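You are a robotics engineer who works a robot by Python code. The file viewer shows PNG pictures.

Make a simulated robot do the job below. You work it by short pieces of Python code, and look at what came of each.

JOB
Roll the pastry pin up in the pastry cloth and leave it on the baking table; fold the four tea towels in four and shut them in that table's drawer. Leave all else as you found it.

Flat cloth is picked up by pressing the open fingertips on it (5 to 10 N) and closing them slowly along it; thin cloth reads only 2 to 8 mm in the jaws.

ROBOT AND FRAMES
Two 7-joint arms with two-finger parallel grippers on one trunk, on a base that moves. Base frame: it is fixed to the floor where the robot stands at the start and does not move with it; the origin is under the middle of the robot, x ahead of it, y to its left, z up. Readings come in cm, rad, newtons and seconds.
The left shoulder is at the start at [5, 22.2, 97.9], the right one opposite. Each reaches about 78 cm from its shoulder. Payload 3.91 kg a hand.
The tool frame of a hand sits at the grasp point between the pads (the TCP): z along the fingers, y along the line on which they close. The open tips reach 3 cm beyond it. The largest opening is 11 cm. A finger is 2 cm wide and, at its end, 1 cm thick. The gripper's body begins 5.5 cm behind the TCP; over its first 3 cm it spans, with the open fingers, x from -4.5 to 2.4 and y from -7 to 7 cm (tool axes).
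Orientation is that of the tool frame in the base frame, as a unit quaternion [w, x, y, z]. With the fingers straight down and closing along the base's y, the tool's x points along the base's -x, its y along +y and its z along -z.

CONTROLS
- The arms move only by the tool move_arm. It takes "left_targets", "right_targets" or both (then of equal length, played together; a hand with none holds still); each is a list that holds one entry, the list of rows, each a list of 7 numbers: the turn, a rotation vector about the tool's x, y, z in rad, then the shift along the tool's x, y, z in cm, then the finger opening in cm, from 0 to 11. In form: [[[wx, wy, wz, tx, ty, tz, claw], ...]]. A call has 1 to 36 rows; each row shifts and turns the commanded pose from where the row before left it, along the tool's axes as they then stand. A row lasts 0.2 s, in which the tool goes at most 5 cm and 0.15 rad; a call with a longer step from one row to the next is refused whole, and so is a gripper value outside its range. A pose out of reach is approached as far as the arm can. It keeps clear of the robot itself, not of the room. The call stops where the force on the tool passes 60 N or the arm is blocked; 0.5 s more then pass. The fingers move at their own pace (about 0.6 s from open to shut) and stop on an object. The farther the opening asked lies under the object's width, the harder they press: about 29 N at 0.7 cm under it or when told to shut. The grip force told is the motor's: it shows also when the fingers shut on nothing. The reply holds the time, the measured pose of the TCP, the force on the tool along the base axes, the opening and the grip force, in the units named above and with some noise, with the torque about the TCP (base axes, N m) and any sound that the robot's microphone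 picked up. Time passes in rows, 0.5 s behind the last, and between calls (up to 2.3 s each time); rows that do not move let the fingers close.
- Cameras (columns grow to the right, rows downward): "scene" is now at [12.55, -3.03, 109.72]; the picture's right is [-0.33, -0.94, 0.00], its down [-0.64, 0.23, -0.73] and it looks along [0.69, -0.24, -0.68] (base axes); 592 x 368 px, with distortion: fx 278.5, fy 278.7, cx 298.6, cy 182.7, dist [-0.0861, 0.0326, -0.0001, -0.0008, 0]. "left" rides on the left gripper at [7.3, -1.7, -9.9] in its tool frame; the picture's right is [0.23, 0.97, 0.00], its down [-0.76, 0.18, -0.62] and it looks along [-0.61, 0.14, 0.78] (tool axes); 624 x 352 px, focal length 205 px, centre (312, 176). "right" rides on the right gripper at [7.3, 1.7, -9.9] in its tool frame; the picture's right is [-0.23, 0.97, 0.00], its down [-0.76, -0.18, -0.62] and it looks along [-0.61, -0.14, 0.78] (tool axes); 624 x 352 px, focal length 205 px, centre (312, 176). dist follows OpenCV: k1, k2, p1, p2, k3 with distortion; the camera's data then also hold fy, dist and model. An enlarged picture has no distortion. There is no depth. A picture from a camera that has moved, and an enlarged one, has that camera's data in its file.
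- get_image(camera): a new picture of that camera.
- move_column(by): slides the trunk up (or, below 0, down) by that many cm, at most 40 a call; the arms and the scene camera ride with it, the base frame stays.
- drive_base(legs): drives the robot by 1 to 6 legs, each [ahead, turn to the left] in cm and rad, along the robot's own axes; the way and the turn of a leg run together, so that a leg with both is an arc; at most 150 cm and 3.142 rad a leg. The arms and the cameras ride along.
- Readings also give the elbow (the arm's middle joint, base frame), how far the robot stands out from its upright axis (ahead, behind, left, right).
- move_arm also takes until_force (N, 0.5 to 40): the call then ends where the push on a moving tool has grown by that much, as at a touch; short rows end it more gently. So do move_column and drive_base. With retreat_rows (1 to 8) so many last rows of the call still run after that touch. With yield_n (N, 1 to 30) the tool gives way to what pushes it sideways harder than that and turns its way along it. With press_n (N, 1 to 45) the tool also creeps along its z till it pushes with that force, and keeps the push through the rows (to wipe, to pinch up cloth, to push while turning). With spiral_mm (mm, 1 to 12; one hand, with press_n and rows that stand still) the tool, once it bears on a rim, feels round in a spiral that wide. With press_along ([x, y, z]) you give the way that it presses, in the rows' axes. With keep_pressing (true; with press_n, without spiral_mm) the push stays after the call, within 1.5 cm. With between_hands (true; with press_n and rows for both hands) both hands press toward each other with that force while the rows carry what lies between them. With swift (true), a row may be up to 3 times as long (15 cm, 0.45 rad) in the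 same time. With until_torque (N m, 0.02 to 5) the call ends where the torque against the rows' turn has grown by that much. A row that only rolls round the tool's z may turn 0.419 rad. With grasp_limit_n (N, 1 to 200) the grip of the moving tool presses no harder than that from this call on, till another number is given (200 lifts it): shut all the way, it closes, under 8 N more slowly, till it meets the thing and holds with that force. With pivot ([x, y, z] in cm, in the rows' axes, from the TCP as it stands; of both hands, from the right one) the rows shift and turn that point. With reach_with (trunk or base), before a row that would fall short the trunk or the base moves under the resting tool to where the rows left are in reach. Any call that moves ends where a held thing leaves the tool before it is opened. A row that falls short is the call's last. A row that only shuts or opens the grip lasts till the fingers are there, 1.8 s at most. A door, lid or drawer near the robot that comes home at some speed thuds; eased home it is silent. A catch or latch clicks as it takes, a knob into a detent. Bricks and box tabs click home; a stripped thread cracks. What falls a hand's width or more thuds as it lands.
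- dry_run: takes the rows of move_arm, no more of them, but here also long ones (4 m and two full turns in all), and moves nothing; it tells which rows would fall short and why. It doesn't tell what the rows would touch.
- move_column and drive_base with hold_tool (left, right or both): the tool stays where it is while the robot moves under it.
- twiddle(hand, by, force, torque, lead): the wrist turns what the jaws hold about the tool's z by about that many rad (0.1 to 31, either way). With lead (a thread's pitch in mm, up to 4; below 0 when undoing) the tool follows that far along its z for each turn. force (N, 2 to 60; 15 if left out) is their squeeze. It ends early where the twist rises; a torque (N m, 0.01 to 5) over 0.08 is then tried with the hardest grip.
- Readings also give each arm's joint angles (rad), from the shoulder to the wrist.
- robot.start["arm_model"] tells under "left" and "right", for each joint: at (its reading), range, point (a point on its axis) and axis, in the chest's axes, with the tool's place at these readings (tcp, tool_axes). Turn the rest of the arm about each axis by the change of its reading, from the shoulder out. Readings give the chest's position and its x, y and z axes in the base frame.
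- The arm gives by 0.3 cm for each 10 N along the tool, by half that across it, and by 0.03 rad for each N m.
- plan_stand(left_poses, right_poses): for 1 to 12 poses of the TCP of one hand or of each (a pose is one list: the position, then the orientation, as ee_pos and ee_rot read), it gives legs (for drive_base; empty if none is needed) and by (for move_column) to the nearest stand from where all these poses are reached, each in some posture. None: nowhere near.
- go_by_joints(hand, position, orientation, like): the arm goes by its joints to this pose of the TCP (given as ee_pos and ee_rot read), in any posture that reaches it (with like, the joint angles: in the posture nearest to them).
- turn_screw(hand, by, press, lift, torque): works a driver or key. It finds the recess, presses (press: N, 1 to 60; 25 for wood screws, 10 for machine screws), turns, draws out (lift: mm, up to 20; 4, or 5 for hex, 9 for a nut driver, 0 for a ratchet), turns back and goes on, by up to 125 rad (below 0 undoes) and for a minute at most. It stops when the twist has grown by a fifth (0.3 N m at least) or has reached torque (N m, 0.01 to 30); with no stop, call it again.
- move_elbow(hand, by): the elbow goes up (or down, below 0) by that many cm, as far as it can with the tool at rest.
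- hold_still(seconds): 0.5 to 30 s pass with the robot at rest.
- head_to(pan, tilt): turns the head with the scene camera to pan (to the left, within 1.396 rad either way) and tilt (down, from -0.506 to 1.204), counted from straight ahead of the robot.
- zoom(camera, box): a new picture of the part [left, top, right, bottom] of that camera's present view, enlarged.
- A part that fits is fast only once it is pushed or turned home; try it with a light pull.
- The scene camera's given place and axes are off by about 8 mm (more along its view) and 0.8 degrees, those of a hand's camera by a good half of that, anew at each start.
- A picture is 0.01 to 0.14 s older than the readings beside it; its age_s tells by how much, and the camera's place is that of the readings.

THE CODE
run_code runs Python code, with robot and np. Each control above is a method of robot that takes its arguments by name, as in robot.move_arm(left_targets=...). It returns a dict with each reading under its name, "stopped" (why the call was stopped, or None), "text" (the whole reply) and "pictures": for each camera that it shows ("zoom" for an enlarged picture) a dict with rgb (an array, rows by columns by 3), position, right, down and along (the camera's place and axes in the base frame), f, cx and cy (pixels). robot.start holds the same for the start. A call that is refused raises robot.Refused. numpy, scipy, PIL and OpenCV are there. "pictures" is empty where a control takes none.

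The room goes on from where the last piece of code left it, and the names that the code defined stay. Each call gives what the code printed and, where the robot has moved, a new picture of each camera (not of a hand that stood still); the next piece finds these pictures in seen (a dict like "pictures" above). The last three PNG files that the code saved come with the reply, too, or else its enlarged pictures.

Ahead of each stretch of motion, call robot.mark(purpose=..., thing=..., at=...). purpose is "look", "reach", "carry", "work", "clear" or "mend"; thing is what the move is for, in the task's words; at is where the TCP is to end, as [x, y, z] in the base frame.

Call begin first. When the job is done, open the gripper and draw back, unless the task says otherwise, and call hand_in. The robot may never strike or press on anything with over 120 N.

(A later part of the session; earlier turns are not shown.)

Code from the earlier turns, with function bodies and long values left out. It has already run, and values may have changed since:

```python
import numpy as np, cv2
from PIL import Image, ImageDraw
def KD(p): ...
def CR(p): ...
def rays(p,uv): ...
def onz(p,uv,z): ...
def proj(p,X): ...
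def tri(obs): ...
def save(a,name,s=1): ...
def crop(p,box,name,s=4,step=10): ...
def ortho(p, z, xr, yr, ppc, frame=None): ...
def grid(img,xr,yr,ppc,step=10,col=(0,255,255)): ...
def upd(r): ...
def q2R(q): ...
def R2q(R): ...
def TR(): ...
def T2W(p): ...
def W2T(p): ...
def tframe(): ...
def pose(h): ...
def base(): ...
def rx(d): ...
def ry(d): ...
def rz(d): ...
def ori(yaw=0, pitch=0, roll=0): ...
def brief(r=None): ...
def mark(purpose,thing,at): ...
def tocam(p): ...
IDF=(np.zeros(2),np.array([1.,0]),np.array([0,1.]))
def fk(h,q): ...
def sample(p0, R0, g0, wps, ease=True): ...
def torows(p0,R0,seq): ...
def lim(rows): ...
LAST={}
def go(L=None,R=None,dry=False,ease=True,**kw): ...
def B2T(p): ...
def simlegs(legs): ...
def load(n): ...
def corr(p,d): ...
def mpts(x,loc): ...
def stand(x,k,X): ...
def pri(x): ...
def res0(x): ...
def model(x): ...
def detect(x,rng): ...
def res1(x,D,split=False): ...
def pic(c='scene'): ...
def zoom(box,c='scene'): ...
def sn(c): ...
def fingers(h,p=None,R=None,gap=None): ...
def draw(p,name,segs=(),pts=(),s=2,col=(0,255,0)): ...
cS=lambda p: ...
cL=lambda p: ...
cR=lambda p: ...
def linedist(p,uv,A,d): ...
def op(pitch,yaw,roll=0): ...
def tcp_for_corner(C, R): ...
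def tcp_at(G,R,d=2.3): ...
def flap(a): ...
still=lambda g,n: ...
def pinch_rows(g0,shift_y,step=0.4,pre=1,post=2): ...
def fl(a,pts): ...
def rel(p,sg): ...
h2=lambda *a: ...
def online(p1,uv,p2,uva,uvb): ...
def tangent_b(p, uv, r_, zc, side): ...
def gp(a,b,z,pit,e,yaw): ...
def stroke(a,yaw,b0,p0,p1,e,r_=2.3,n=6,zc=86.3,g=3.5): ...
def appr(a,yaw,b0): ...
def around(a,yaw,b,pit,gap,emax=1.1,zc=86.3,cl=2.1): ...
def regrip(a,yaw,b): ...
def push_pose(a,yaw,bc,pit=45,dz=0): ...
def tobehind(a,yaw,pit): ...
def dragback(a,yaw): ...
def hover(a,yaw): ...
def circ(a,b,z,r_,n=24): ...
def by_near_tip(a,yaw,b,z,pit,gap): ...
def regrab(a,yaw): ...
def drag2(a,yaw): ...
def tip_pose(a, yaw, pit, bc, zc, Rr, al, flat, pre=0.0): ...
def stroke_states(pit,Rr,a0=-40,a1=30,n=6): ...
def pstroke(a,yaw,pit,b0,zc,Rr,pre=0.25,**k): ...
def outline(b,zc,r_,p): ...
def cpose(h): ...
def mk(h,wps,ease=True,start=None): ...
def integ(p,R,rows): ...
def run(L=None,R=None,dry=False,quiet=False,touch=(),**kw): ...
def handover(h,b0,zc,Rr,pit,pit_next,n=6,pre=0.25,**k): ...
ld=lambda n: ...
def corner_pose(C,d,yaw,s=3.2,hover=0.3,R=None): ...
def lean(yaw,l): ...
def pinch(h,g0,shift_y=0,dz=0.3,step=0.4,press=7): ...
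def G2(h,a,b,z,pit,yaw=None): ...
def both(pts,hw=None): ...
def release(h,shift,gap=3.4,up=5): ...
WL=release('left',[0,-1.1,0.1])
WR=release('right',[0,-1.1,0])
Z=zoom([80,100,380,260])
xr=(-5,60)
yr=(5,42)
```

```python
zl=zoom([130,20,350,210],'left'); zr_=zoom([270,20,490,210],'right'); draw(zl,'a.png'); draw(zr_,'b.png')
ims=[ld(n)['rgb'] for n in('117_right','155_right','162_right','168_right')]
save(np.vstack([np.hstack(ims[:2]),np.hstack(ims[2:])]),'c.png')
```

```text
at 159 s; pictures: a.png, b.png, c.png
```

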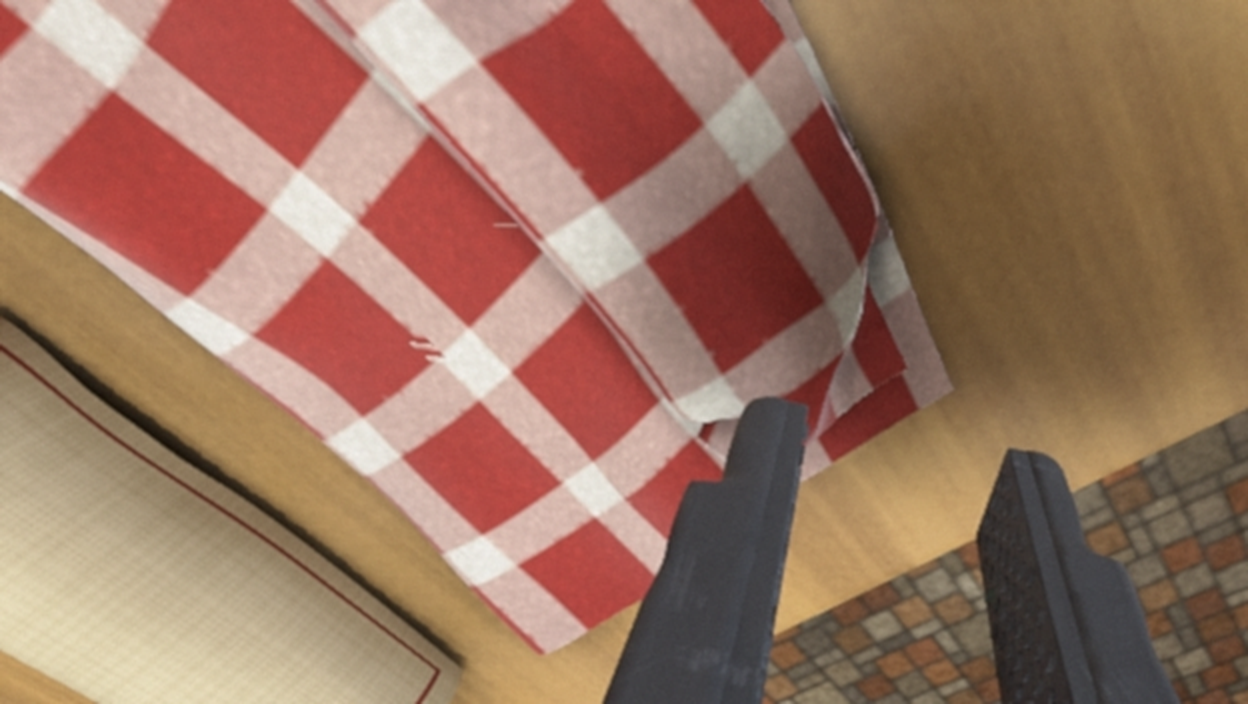

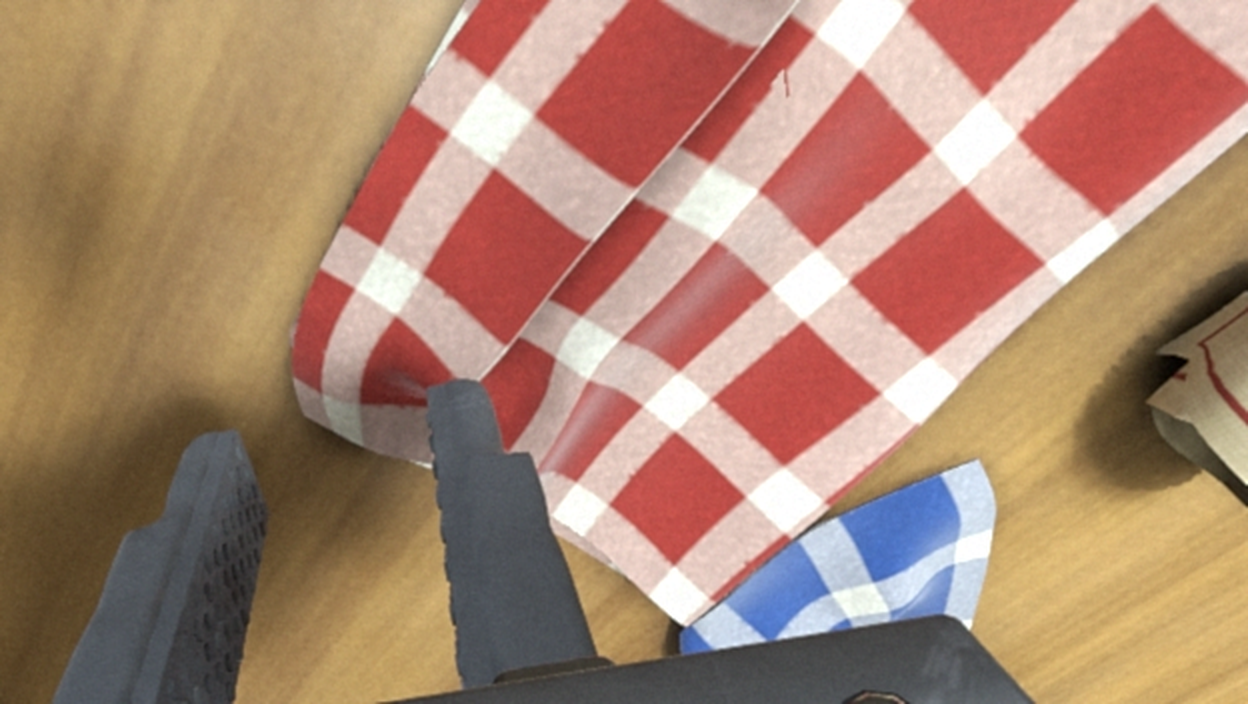

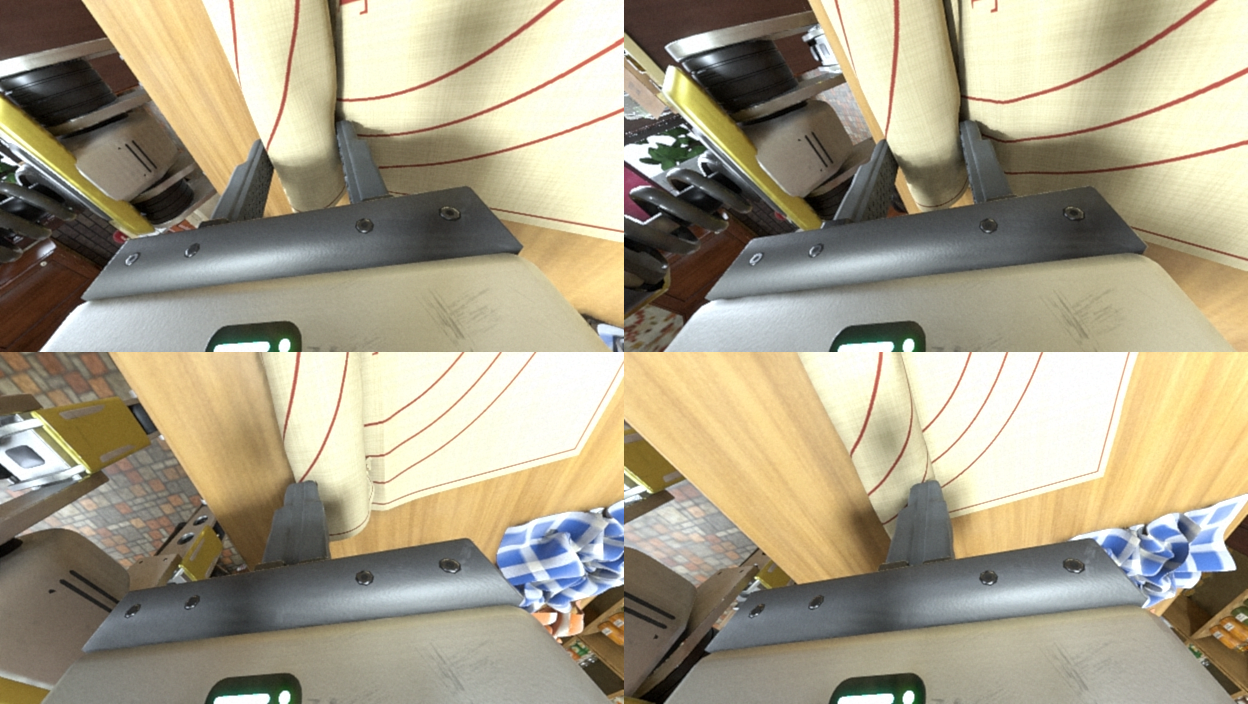

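```python
S=pic('scene'); draw(S,'s.png')
save(grid(ortho(S,84.2,(-5,105),(-5,65),11,IDF),(-5,105),(-5,65),11,5),'o.png')
print(base(), pose('left'), pose('right'))
print(robot.start.keys())
print(LAST['r']['text'])
```

```text
[ 3.99844874e+01 -1.95324389e+01 -2.79632679e-03] (array([ 5.6934371 , 18.75204453, 92.68      ]), array([[ 7.10031506e-01, -7.04169791e-01,  4.06551825e-04],
       [-7.04169064e-01, -7.10029641e-01,  1.95898794e-03],
       [-1.09079628e-03, -1.67722437e-03, -9.99997999e-01]])) (array([48.74595088, 18.67550999, 92.78      ]), array([[-7.06123690e-01, -7.08088271e-01,  5.78302663e-04],
       [-7.08084548e-01,  7.06122237e-01,  2.76740388e-03],
       [-2.36791860e-03,  1.54464226e-03, -9.99996004e-01]]))
dict_keys(['stopped', 'text', 'time_s', 'left_ee_pos', 'left_ee_rot', 'left_contact_force', 'left_moment', 'left_finger_gap', 'left_gripper_force', 'left_joint angles', 'left_elbow', 'right_ee_pos', 'right_ee_rot', 'right_contact_force', 'right_moment', 'right_finger_gap', 'right_gripper_force', 'right_joint angles', 'right_elbow', 'trunk travel left (down, up)', 'robot x, y, heading', 'stands out', 'chest position', 'chest axes', 'head pan, tilt', 'pictures', 'arm_model'])
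time_s: 159.3
left_ee_pos: [50.62, -41.8, 92.68]
left_ee_rot: [-0.001, 0.838, -0.545, 0.0]
left_contact_force: [-2.3, -1.6, 0.3]
left_moment: [0.25, -0.39, 0.12]
left_finger_gap: 3.34
left_gripper_force: 0.1
left_joint angles: [1.164, 1.255, -1.497, 1.906, -1.798, 1.316, -1.679]
left_elbow: [27.6, -57.4, 119.3]
right_ee_pos: [90.7, -57.52, 92.78]
right_ee_rot: [0.001, -0.206, 0.979, 0.001]
right_contact_force: [-0.9, -0.1, -1.0]
right_moment: [-0.02, -0.2, -0.17]
right_finger_gap: 3.43
right_gripper_force: 0.1
right_joint angles: [1.386, 0.552, -1.758, 1.894, -1.817, 1.356, -0.972]
right_elbow: [113.4, -74.1, 118.4]
left joints allow a turn about the tool's z of: [1.222, -4.712]
right joints allow a turn about the tool's z of: [4.363, -2.094]
trunk travel left (down, up): [-47.8, 0.5]
robot x, y, heading: [68.65, -89.93, 1.196]
stands out: [44.0, 29.0, 56.0, 42.0]
chest position: [68.55, -89.74, 123.62]
chest axes: [[0.362, 0.9322, -0.0001], [-0.9322, 0.362, 0.0], [0.0, 0.0001, 1.0]]
head pan, tilt: [-0.002, 1.019]
stops so far: 1, the hardest at 64 N
at 159 s; pictures: s.png, o.png
```

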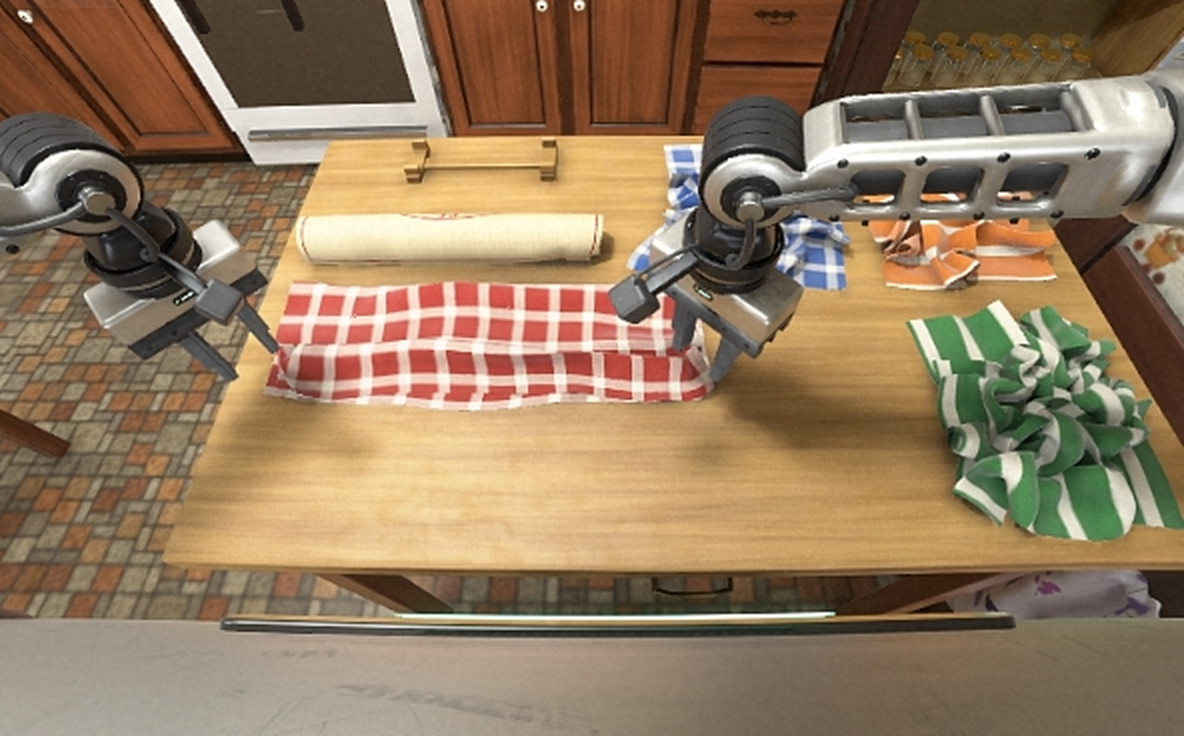

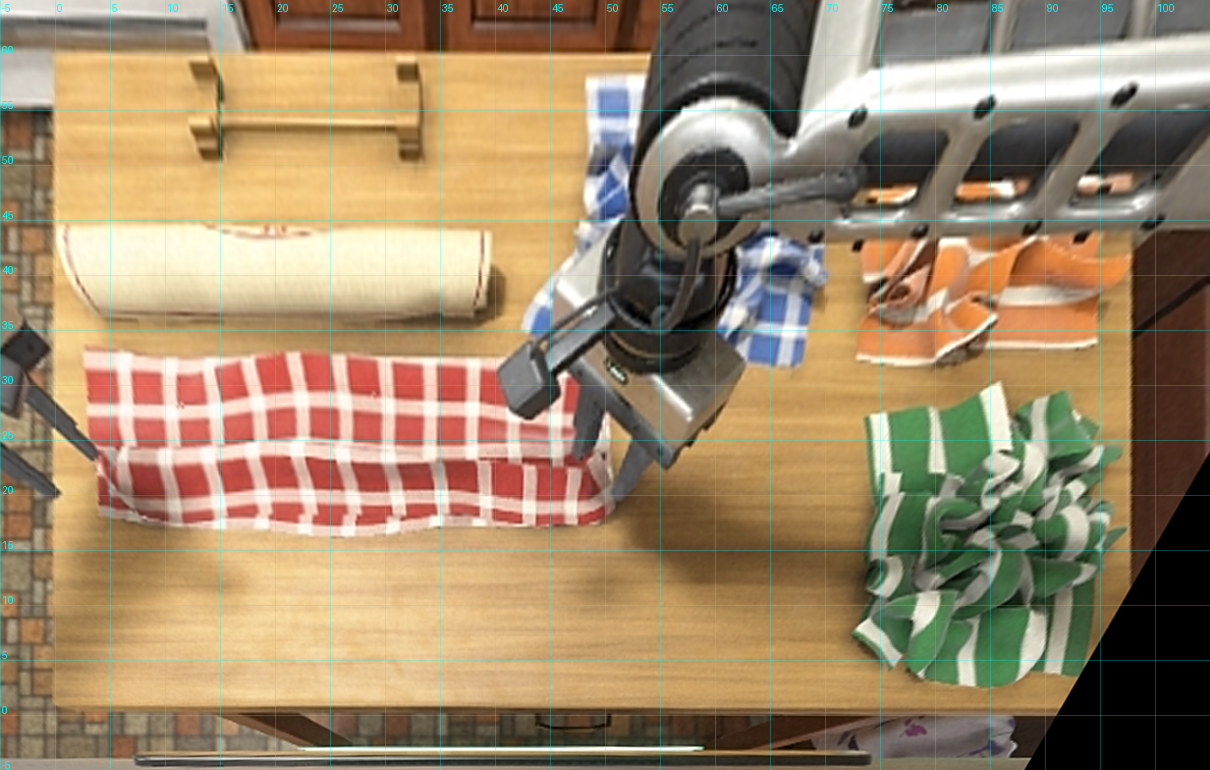

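```python
import glob,os
print(sorted(glob.glob('*'))[:400])
for n in ('117_right','155_right','162_right'):
    try:
        p=ld(n); print(n,np.round(p['position'],1),np.round(p['along'],2)); draw(p,'v'+n+'.png')
    except Exception as e: print(n,e)
```

```text
['a.png', 'b.png', 'c.png', 'lib.py', 'lib2.py', 'lib3.py', 'now.json', 'o.png', 'pics', 'printed.txt', 's.png']
117_right [27.3 30.5 95.9] [ 0.61 -0.5  -0.62]
155_right [27.3 21.  95. ] [ 0.61 -0.58 -0.55]
162_right [ 27.2  10.  100.6] [ 0.61 -0.03 -0.79]
at 159 s; pictures: v117_right.png, v155_right.png, v162_right.png
```

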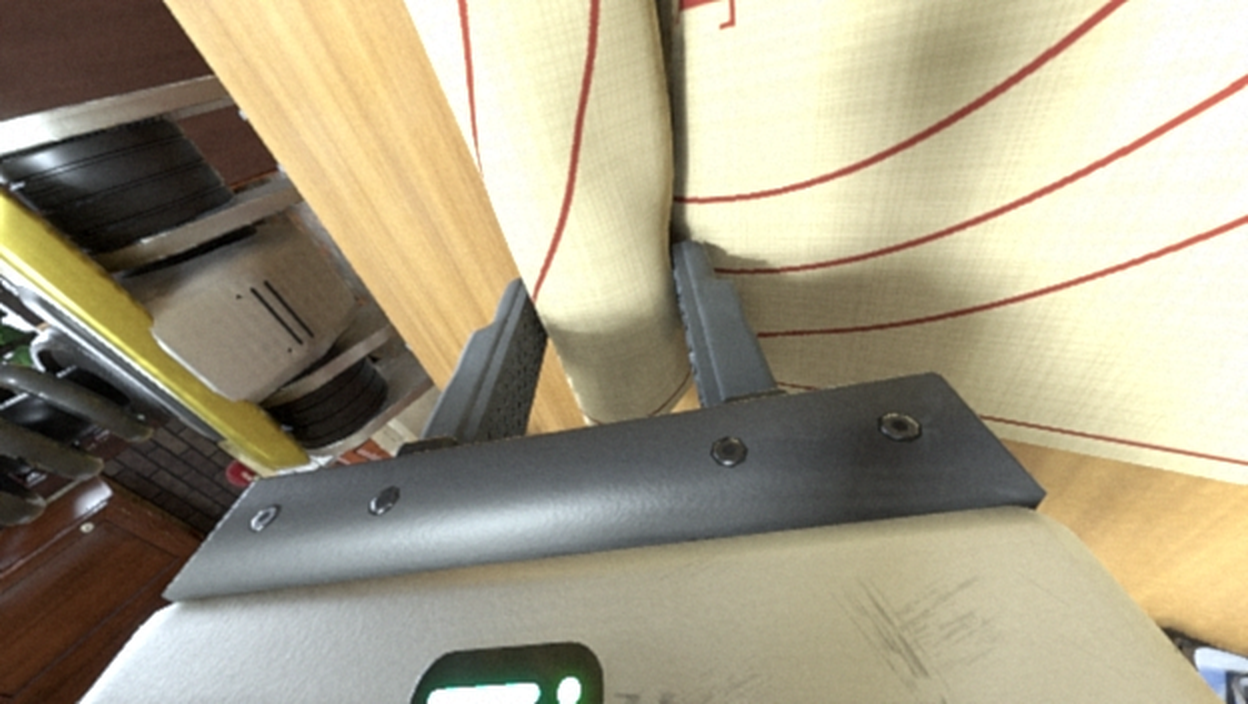

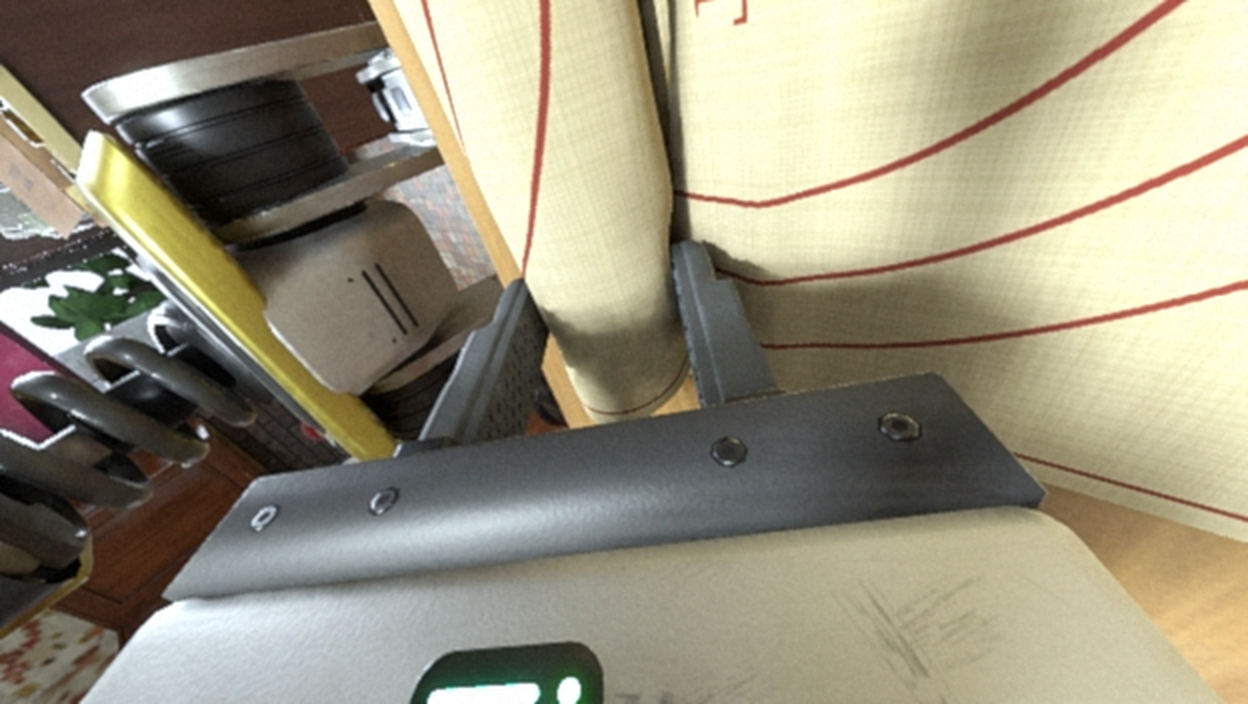

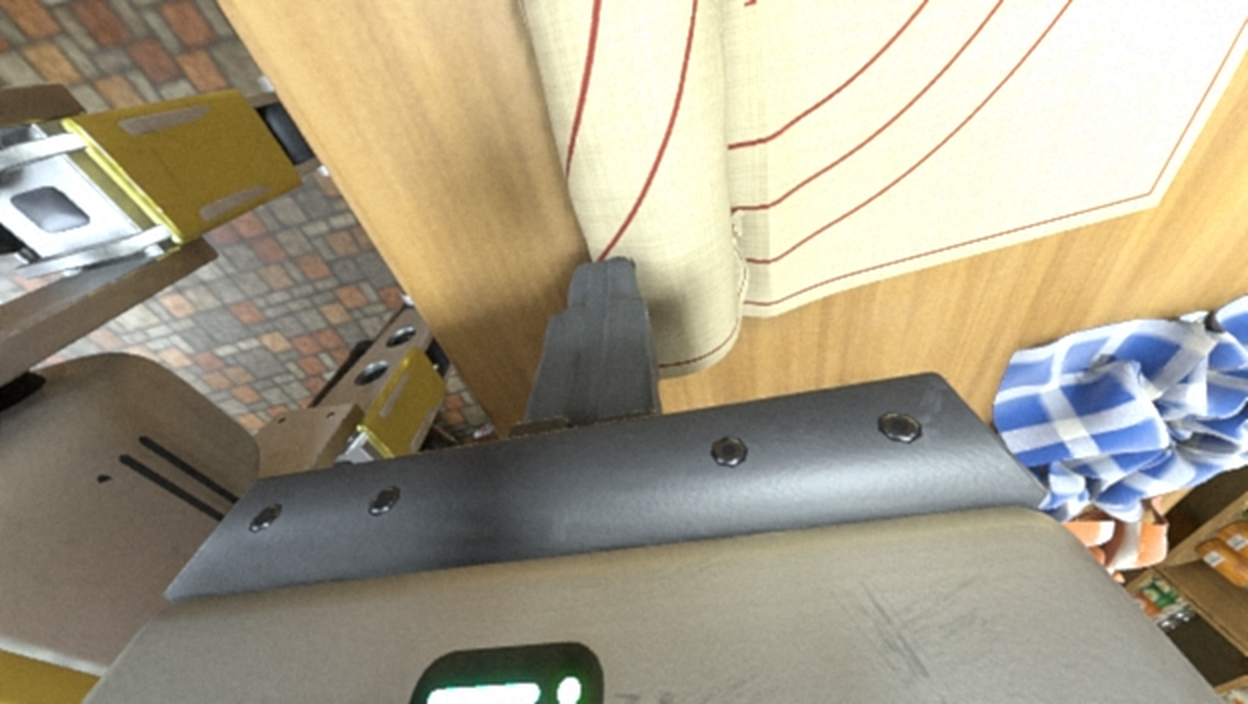

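```python
A,B,C=ld('117_right'),ld('155_right'),ld('162_right')
print(tri([(A,h2(238,297)),(B,h2(351,279))]))
print(tri([(B,h2(351,279)),(C,h2(102,479))]))
print(tri([(A,h2(238,297)),(C,h2(102,479))]))
print(tri([(A,h2(310,338)),(B,h2(415,326))]))
print(tri([(A,h2(0,157)),(B,h2(85,98))]))
print(sorted(os.listdir('pics'))[-12:])
for h in('left','right'):
    p=pic(h); draw(p,h+'.png')
```

```text
(array([ 36.81405419, -13.52735878,  86.75722364]), [0.0, 0.0])
(array([ 36.97495596, -13.89242926,  86.68860258]), [0.06, 0.06])
(array([ 36.93510849, -13.79807197,  86.73250243]), [0.07, 0.07])
(array([ 42.87530421, -14.30663975,  84.61257259]), [0.01, 0.01])
(array([26.45695692, 14.04360435, 94.12724537]), [0.25, 0.25])
['253_left.json', '253_left.png', '253_right.json', '253_right.png', '253_scene.json', '253_scene.png', '254_zoom.json', '254_zoom.png', '255_zoom.json', '255_zoom.png', '256_scene.json', '256_scene.png']
at 159 s; pictures: left.png, right.png
```

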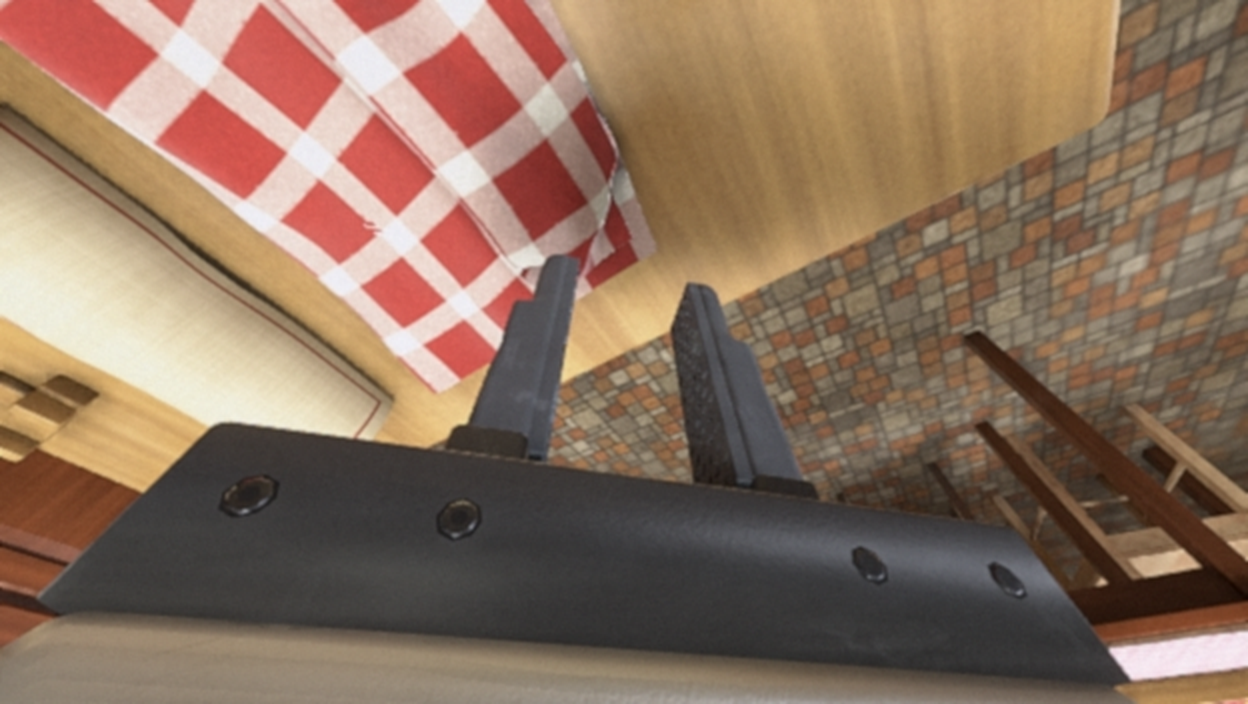

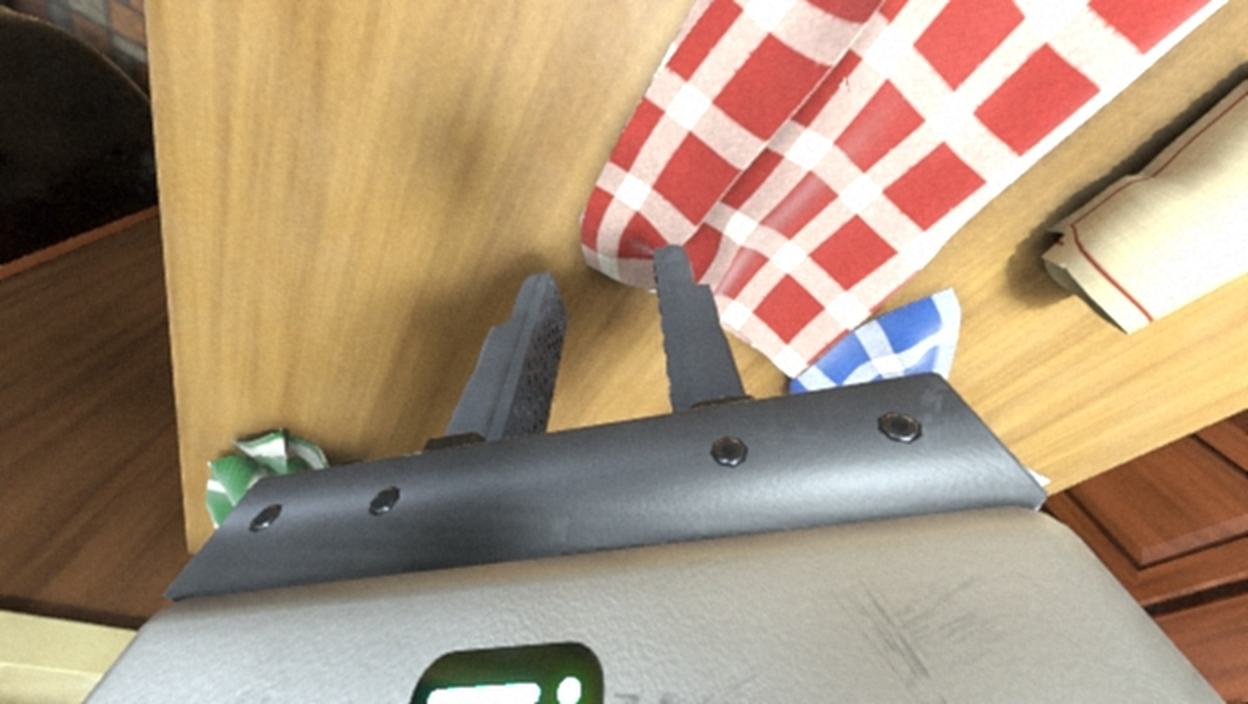

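```python
for n,p in(('a',A),('b',B),('c',C)):
    im=Image.fromarray(p['rgb'].astype(np.uint8)).crop((0,0,280,260)).resize((1120,1040),Image.LANCZOS)
    arr=np.array(im).astype(float); arr=255*(arr/255)**0.7
    d=Image.fromarray(arr.astype(np.uint8)); dr=ImageDraw.Draw(d)
    for aa in (30,35,40,45,50):
        uv=proj(p,np.linspace([aa,-13.8,95],[aa,-13.8,30],14))*4
        dr.line([tuple(u) for u in uv],fill=(0,255,0))
        for u in uv: dr.ellipse([u[0]-2,u[1]-2,u[0]+2,u[1]+2],fill=(0,255,0))
    d.save(n+'.png')
```

```text
at 159 s; pictures: a.png, b.png, c.png
```

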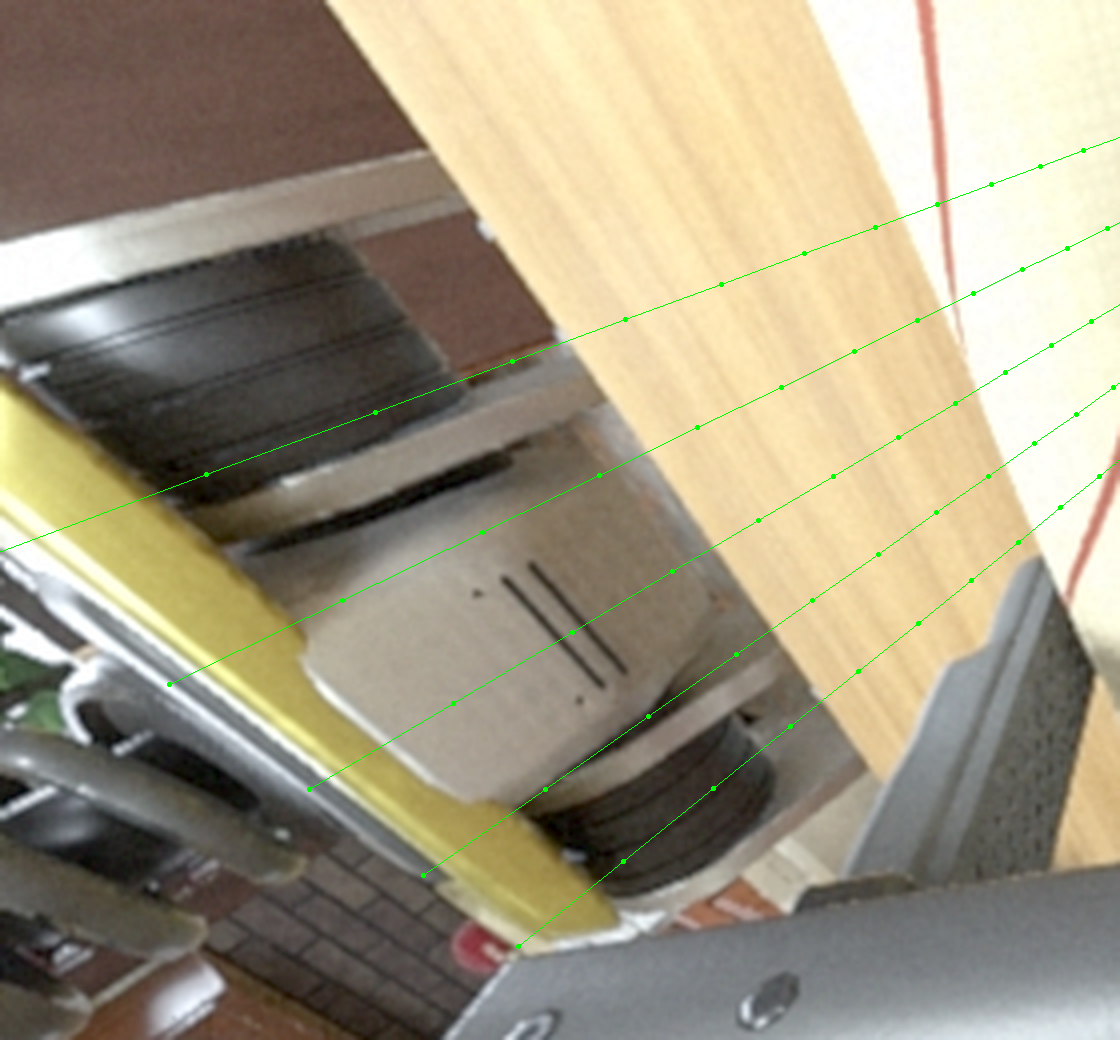

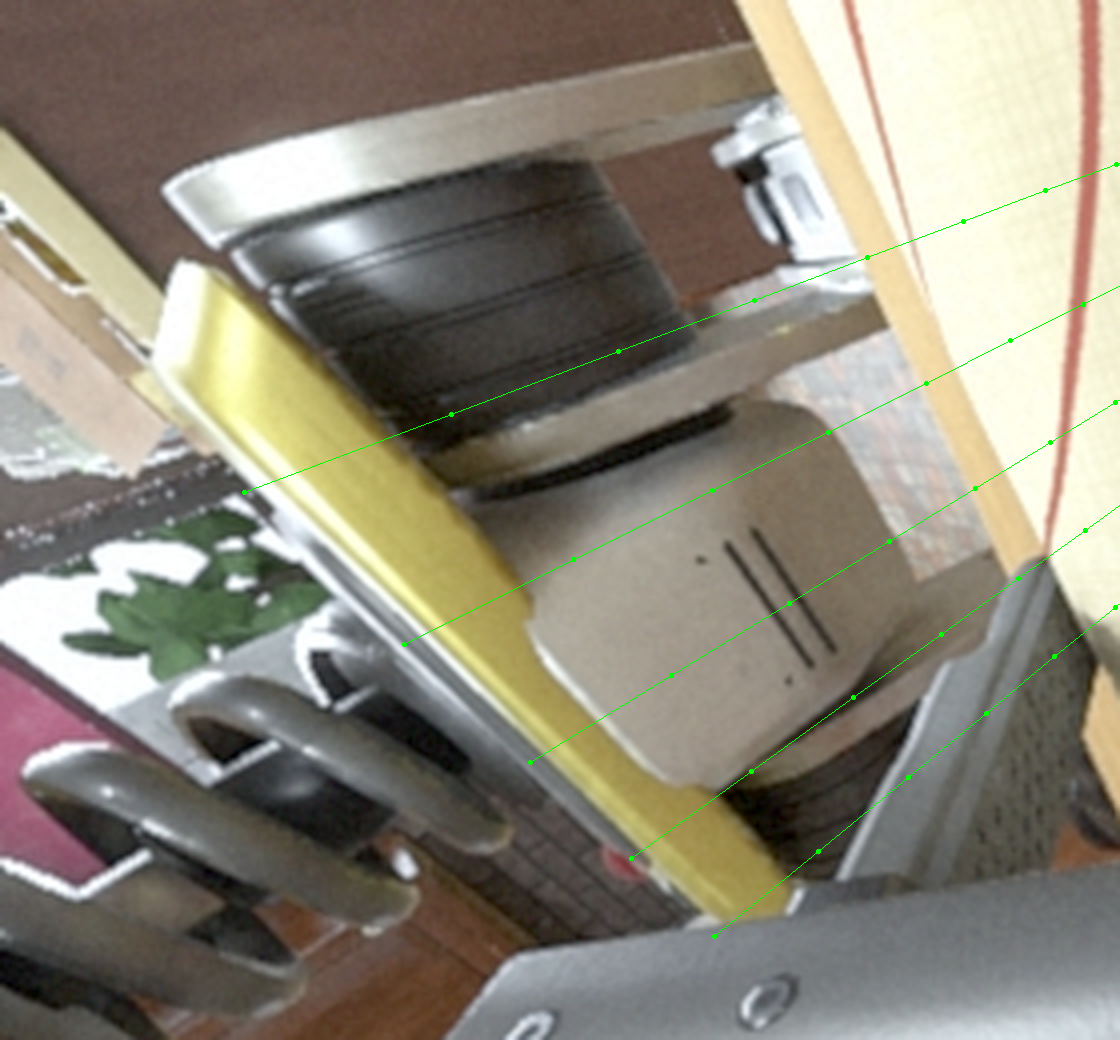

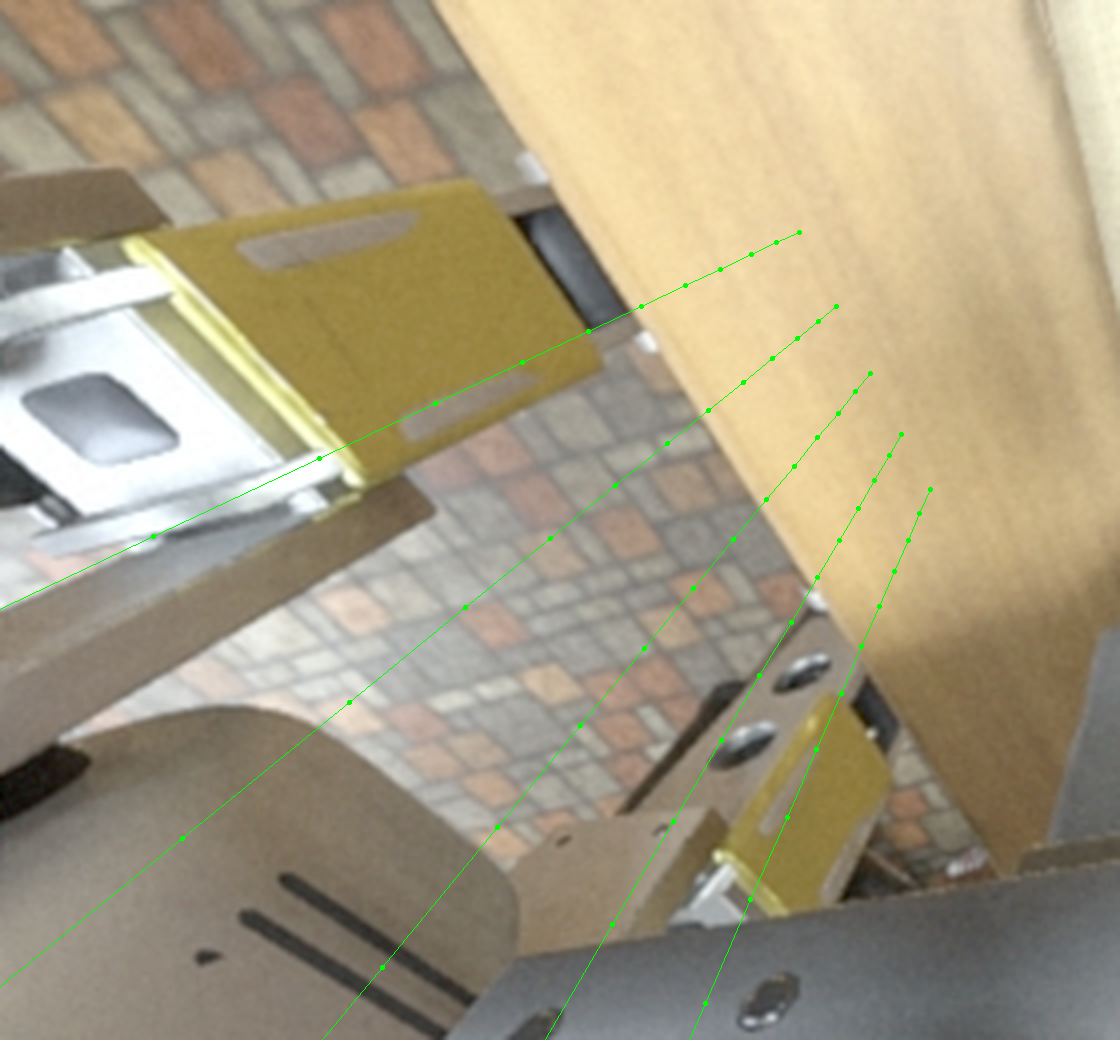

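```python
def ray(p,uv):
    P=onz(p,uv,0.); o=np.array(p['position'],float); d=P-o; return o,d/np.linalg.norm(d)
def ona(p,uv,a):
    o,d=ray(p,uv); return o+d*(a-o[0])/d[0]
q=lambda u,v:(u/4,v/4)
print(tri([(B,q(445,465)),(A,q(205,520))]))
for aa in (32,33,34):
    print(aa,[np.round(ona(C,q(*u),aa),1) for u in((435,510),(200,650),(0,760),(360,485))])
    print(aa,[np.round(ona(B,q(*u),aa),1) for u in((520,450),(700,385),(880,325))])
for aa in (46,47,48):
    print(aa,[np.round(ona(C,q(*u),aa),1) for u in((705,810),(510,865),(720,855))])
```

```text
(array([ 31.24161641, -14.90144739,  90.87025917]), [0.03, 0.03])
32 [array([ 32. , -11.9,  75.4]), array([ 32. , -12.5,  82.5]), array([ 32. , -13.3,  85.9]), array([ 32. , -20.4,  67.4])]
32 [array([ 32. , -17.9,  88.5]), array([ 32. , -15.5,  82.7]), array([ 32. , -11.7,  76.9])]
33 [array([ 33. , -16.5,  70.1]), array([ 33. , -17.1,  78.7]), array([ 33. , -18.2,  82.8]), array([ 33. , -26.8,  60.5])]
33 [array([ 33. , -26.1,  87.1]), array([ 33. , -23.2,  80.1]), array([ 33. , -18.7,  73.1])]
34 [array([ 34. , -21. ,  64.8]), array([ 34. , -21.8,  75. ]), array([ 34. , -23.1,  79.7]), array([ 34. , -33.1,  53.5])]
34 [array([ 34. , -34.3,  85.7]), array([ 34. , -30.9,  77.6]), array([ 34. , -25.6,  69.3])]
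46 [array([ 46. , -13.9,  73.4]), array([ 46. , -22.4,  73.4]), array([ 46. , -11.9,  76.6])]
47 [array([ 47. , -15.1,  71.9]), array([ 47. , -24.2,  72. ]), array([ 47. , -13.1,  75.3])]
48 [array([ 48. , -16.4,  70.5]), array([ 48. , -25.9,  70.6]), array([ 48. , -14.3,  74. ])]
at 159 s; pictures: none, as the robot has not moved
```

```python
PL,PR=pic('left'),pic('right')
for u in((440,392),(655,254),(545,0),(0,40)): print('L',np.round(onz(PL,h2(*u),84.2),1))
for u in((795,378),(585,265),(583,215),(650,290),(697,0),(1228,0),(953,290)): print('R',np.round(onz(PR,h2(*u),84.2),1))
Z=zoom([110,120,380,230]); draw(Z,'a.png',s=1)
save(grid(ortho(Z,84.3,(-2,56),(12,38),20,IDF),(-2,56),(12,38),20,5),'o.png')
```

```text
L [ 3.2 33.1 84.2]
L [ 4.1 18.3 84.2]
L [13.6 17.  84.2]
L [22.3 33.1 84.2]
R [51.  32.9 84.2]
R [51.1 18.6 84.2]
R [49.  17.4 84.2]
R [50.6 22.1 84.2]
R [40.4 17.2 84.2]
R [31.  32.5 84.2]
R [42.5 35.3 84.2]
at 159 s; pictures: a.png, o.png
```

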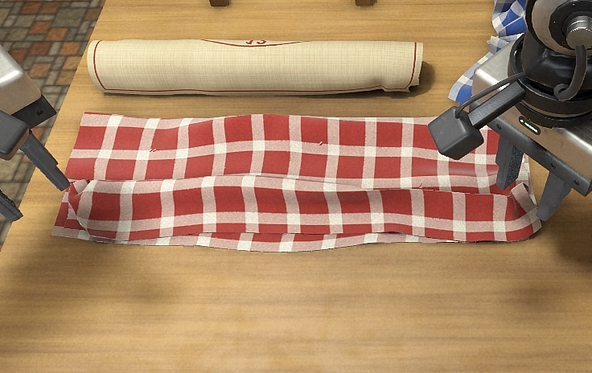

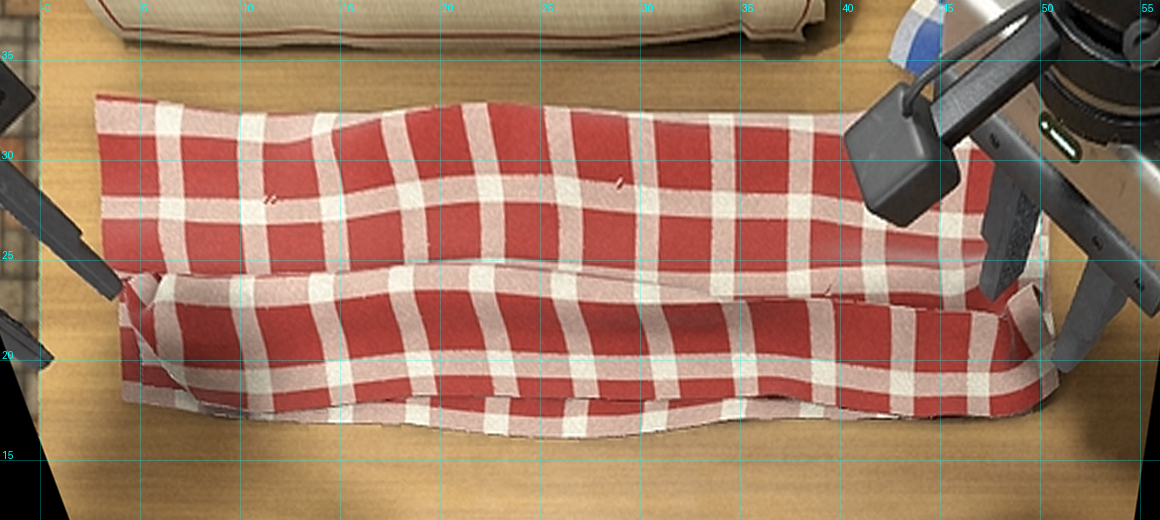

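```python
Z1=zoom([150,0,360,170],'left'); draw(Z1,'a.png',s=2)
Z2=zoom([270,0,500,190],'right'); draw(Z2,'b.png',s=2)
Z3=zoom([125,135,245,210]); draw(Z3,'c.png',s=2)
```

```text
at 159 s; pictures: a.png, b.png, c.png
```

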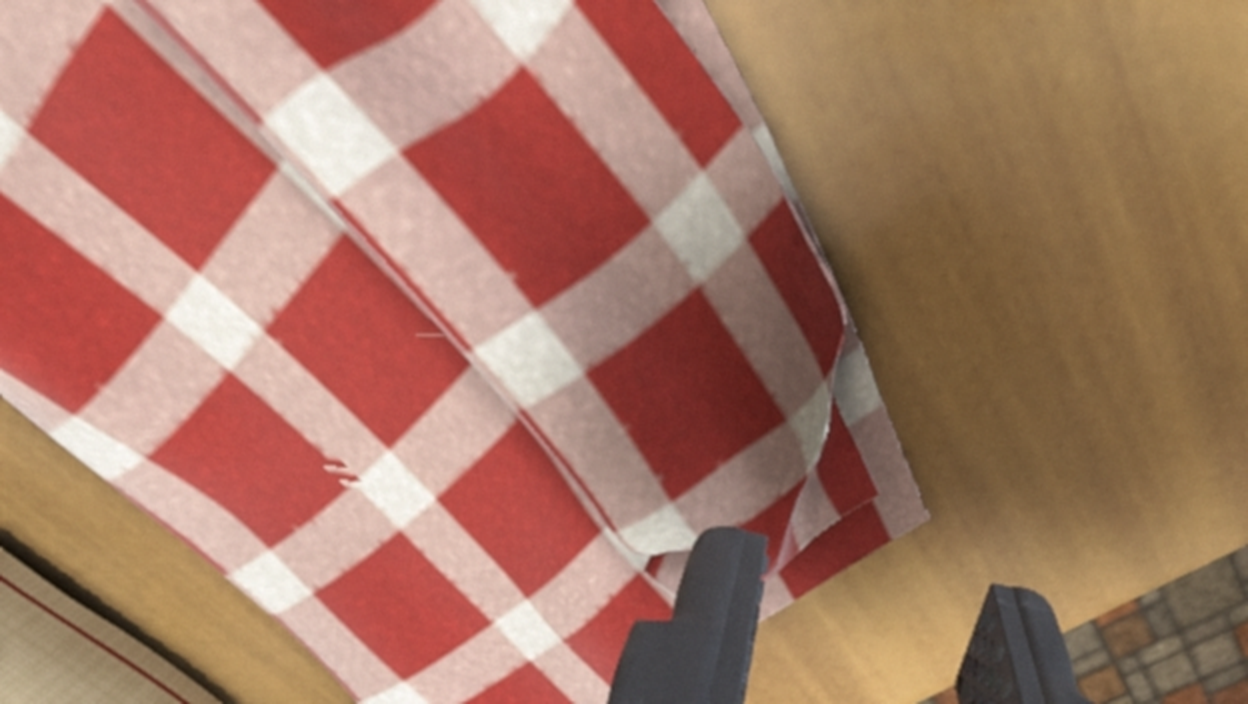

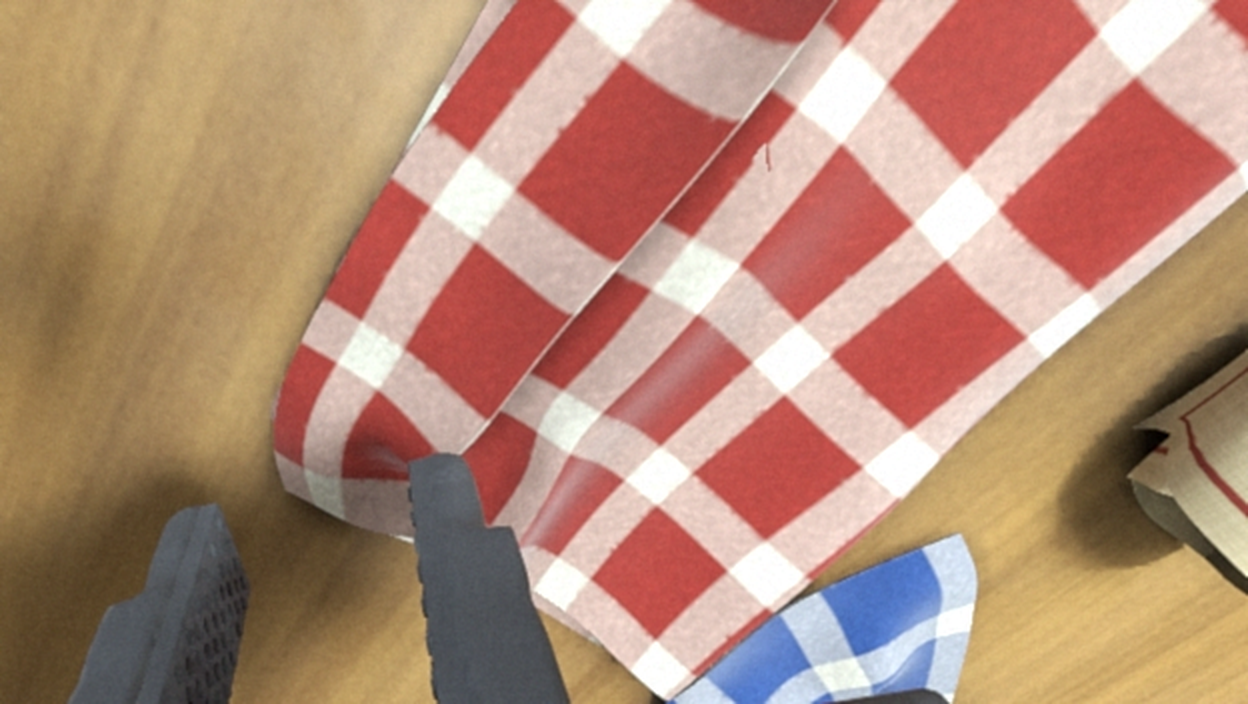

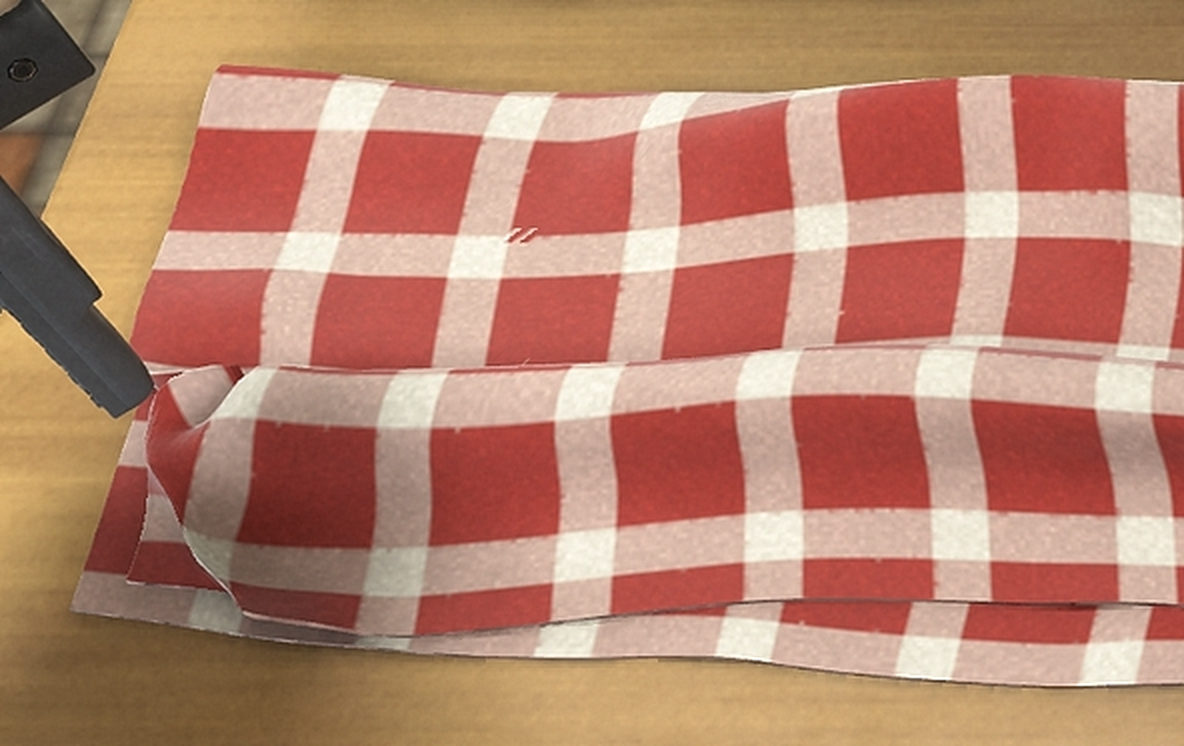

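```python
mark('reach','red tea towel',(27.35,24.6,87.3))
W=[(np.array([20,23,92.5]),ori(15),5.5,5),(np.array([27.35,24.6,90.5]),ori(2),6,3),(np.array([27.35,24.6,87.6]),ori(2),6,3)]
go(L=W,dry=True)
r=go(L=W)
print(pose('left'))
```

```text
[(11, 3.44, 0.123)]
every row is in reach
stopped=None left joints allow a turn about the tool's z of: [1.047, -5.585] | stops so far: 1, the hardest at 64 N
l p=[27.4, 24.5, 87.6] z=[0.0, 0.0, -1.0] y=[-1.0, -0.03, -0.0] gap=5.85 gf=0.1 F=[-1.7, -0.0, 1.7] q=[1.18, 0.56, -1.6, 1.61, -1.92, 1.35, -2.02] el=[3.0, 10.0, 114.0]
r p=[48.7, 18.7, 92.7] z=[0.0, 0.0, -1.0] y=[-0.71, 0.71, -0.0] gap=3.43 gf=0.0 F=[-1.0, -0.4, -0.9] q=[1.39, 0.55, -1.76, 1.89, -1.82, 1.36, -0.97] el=[76.0, 11.0, 118.0]
base=[39.984, -19.532, -0.003] chestz=123.6 t=162.0 out=[48.0, 29.0, 42.0, 42.0]
(array([27.41208335, 24.52090101, 87.63      ]), array([[ 0.03100598, -0.99951859,  0.00110232],
       [-0.99951786, -0.03100411,  0.0016683 ],
       [-0.00163332, -0.00115352, -0.999998  ]]))
at 162 s; pictures: scene, left
```

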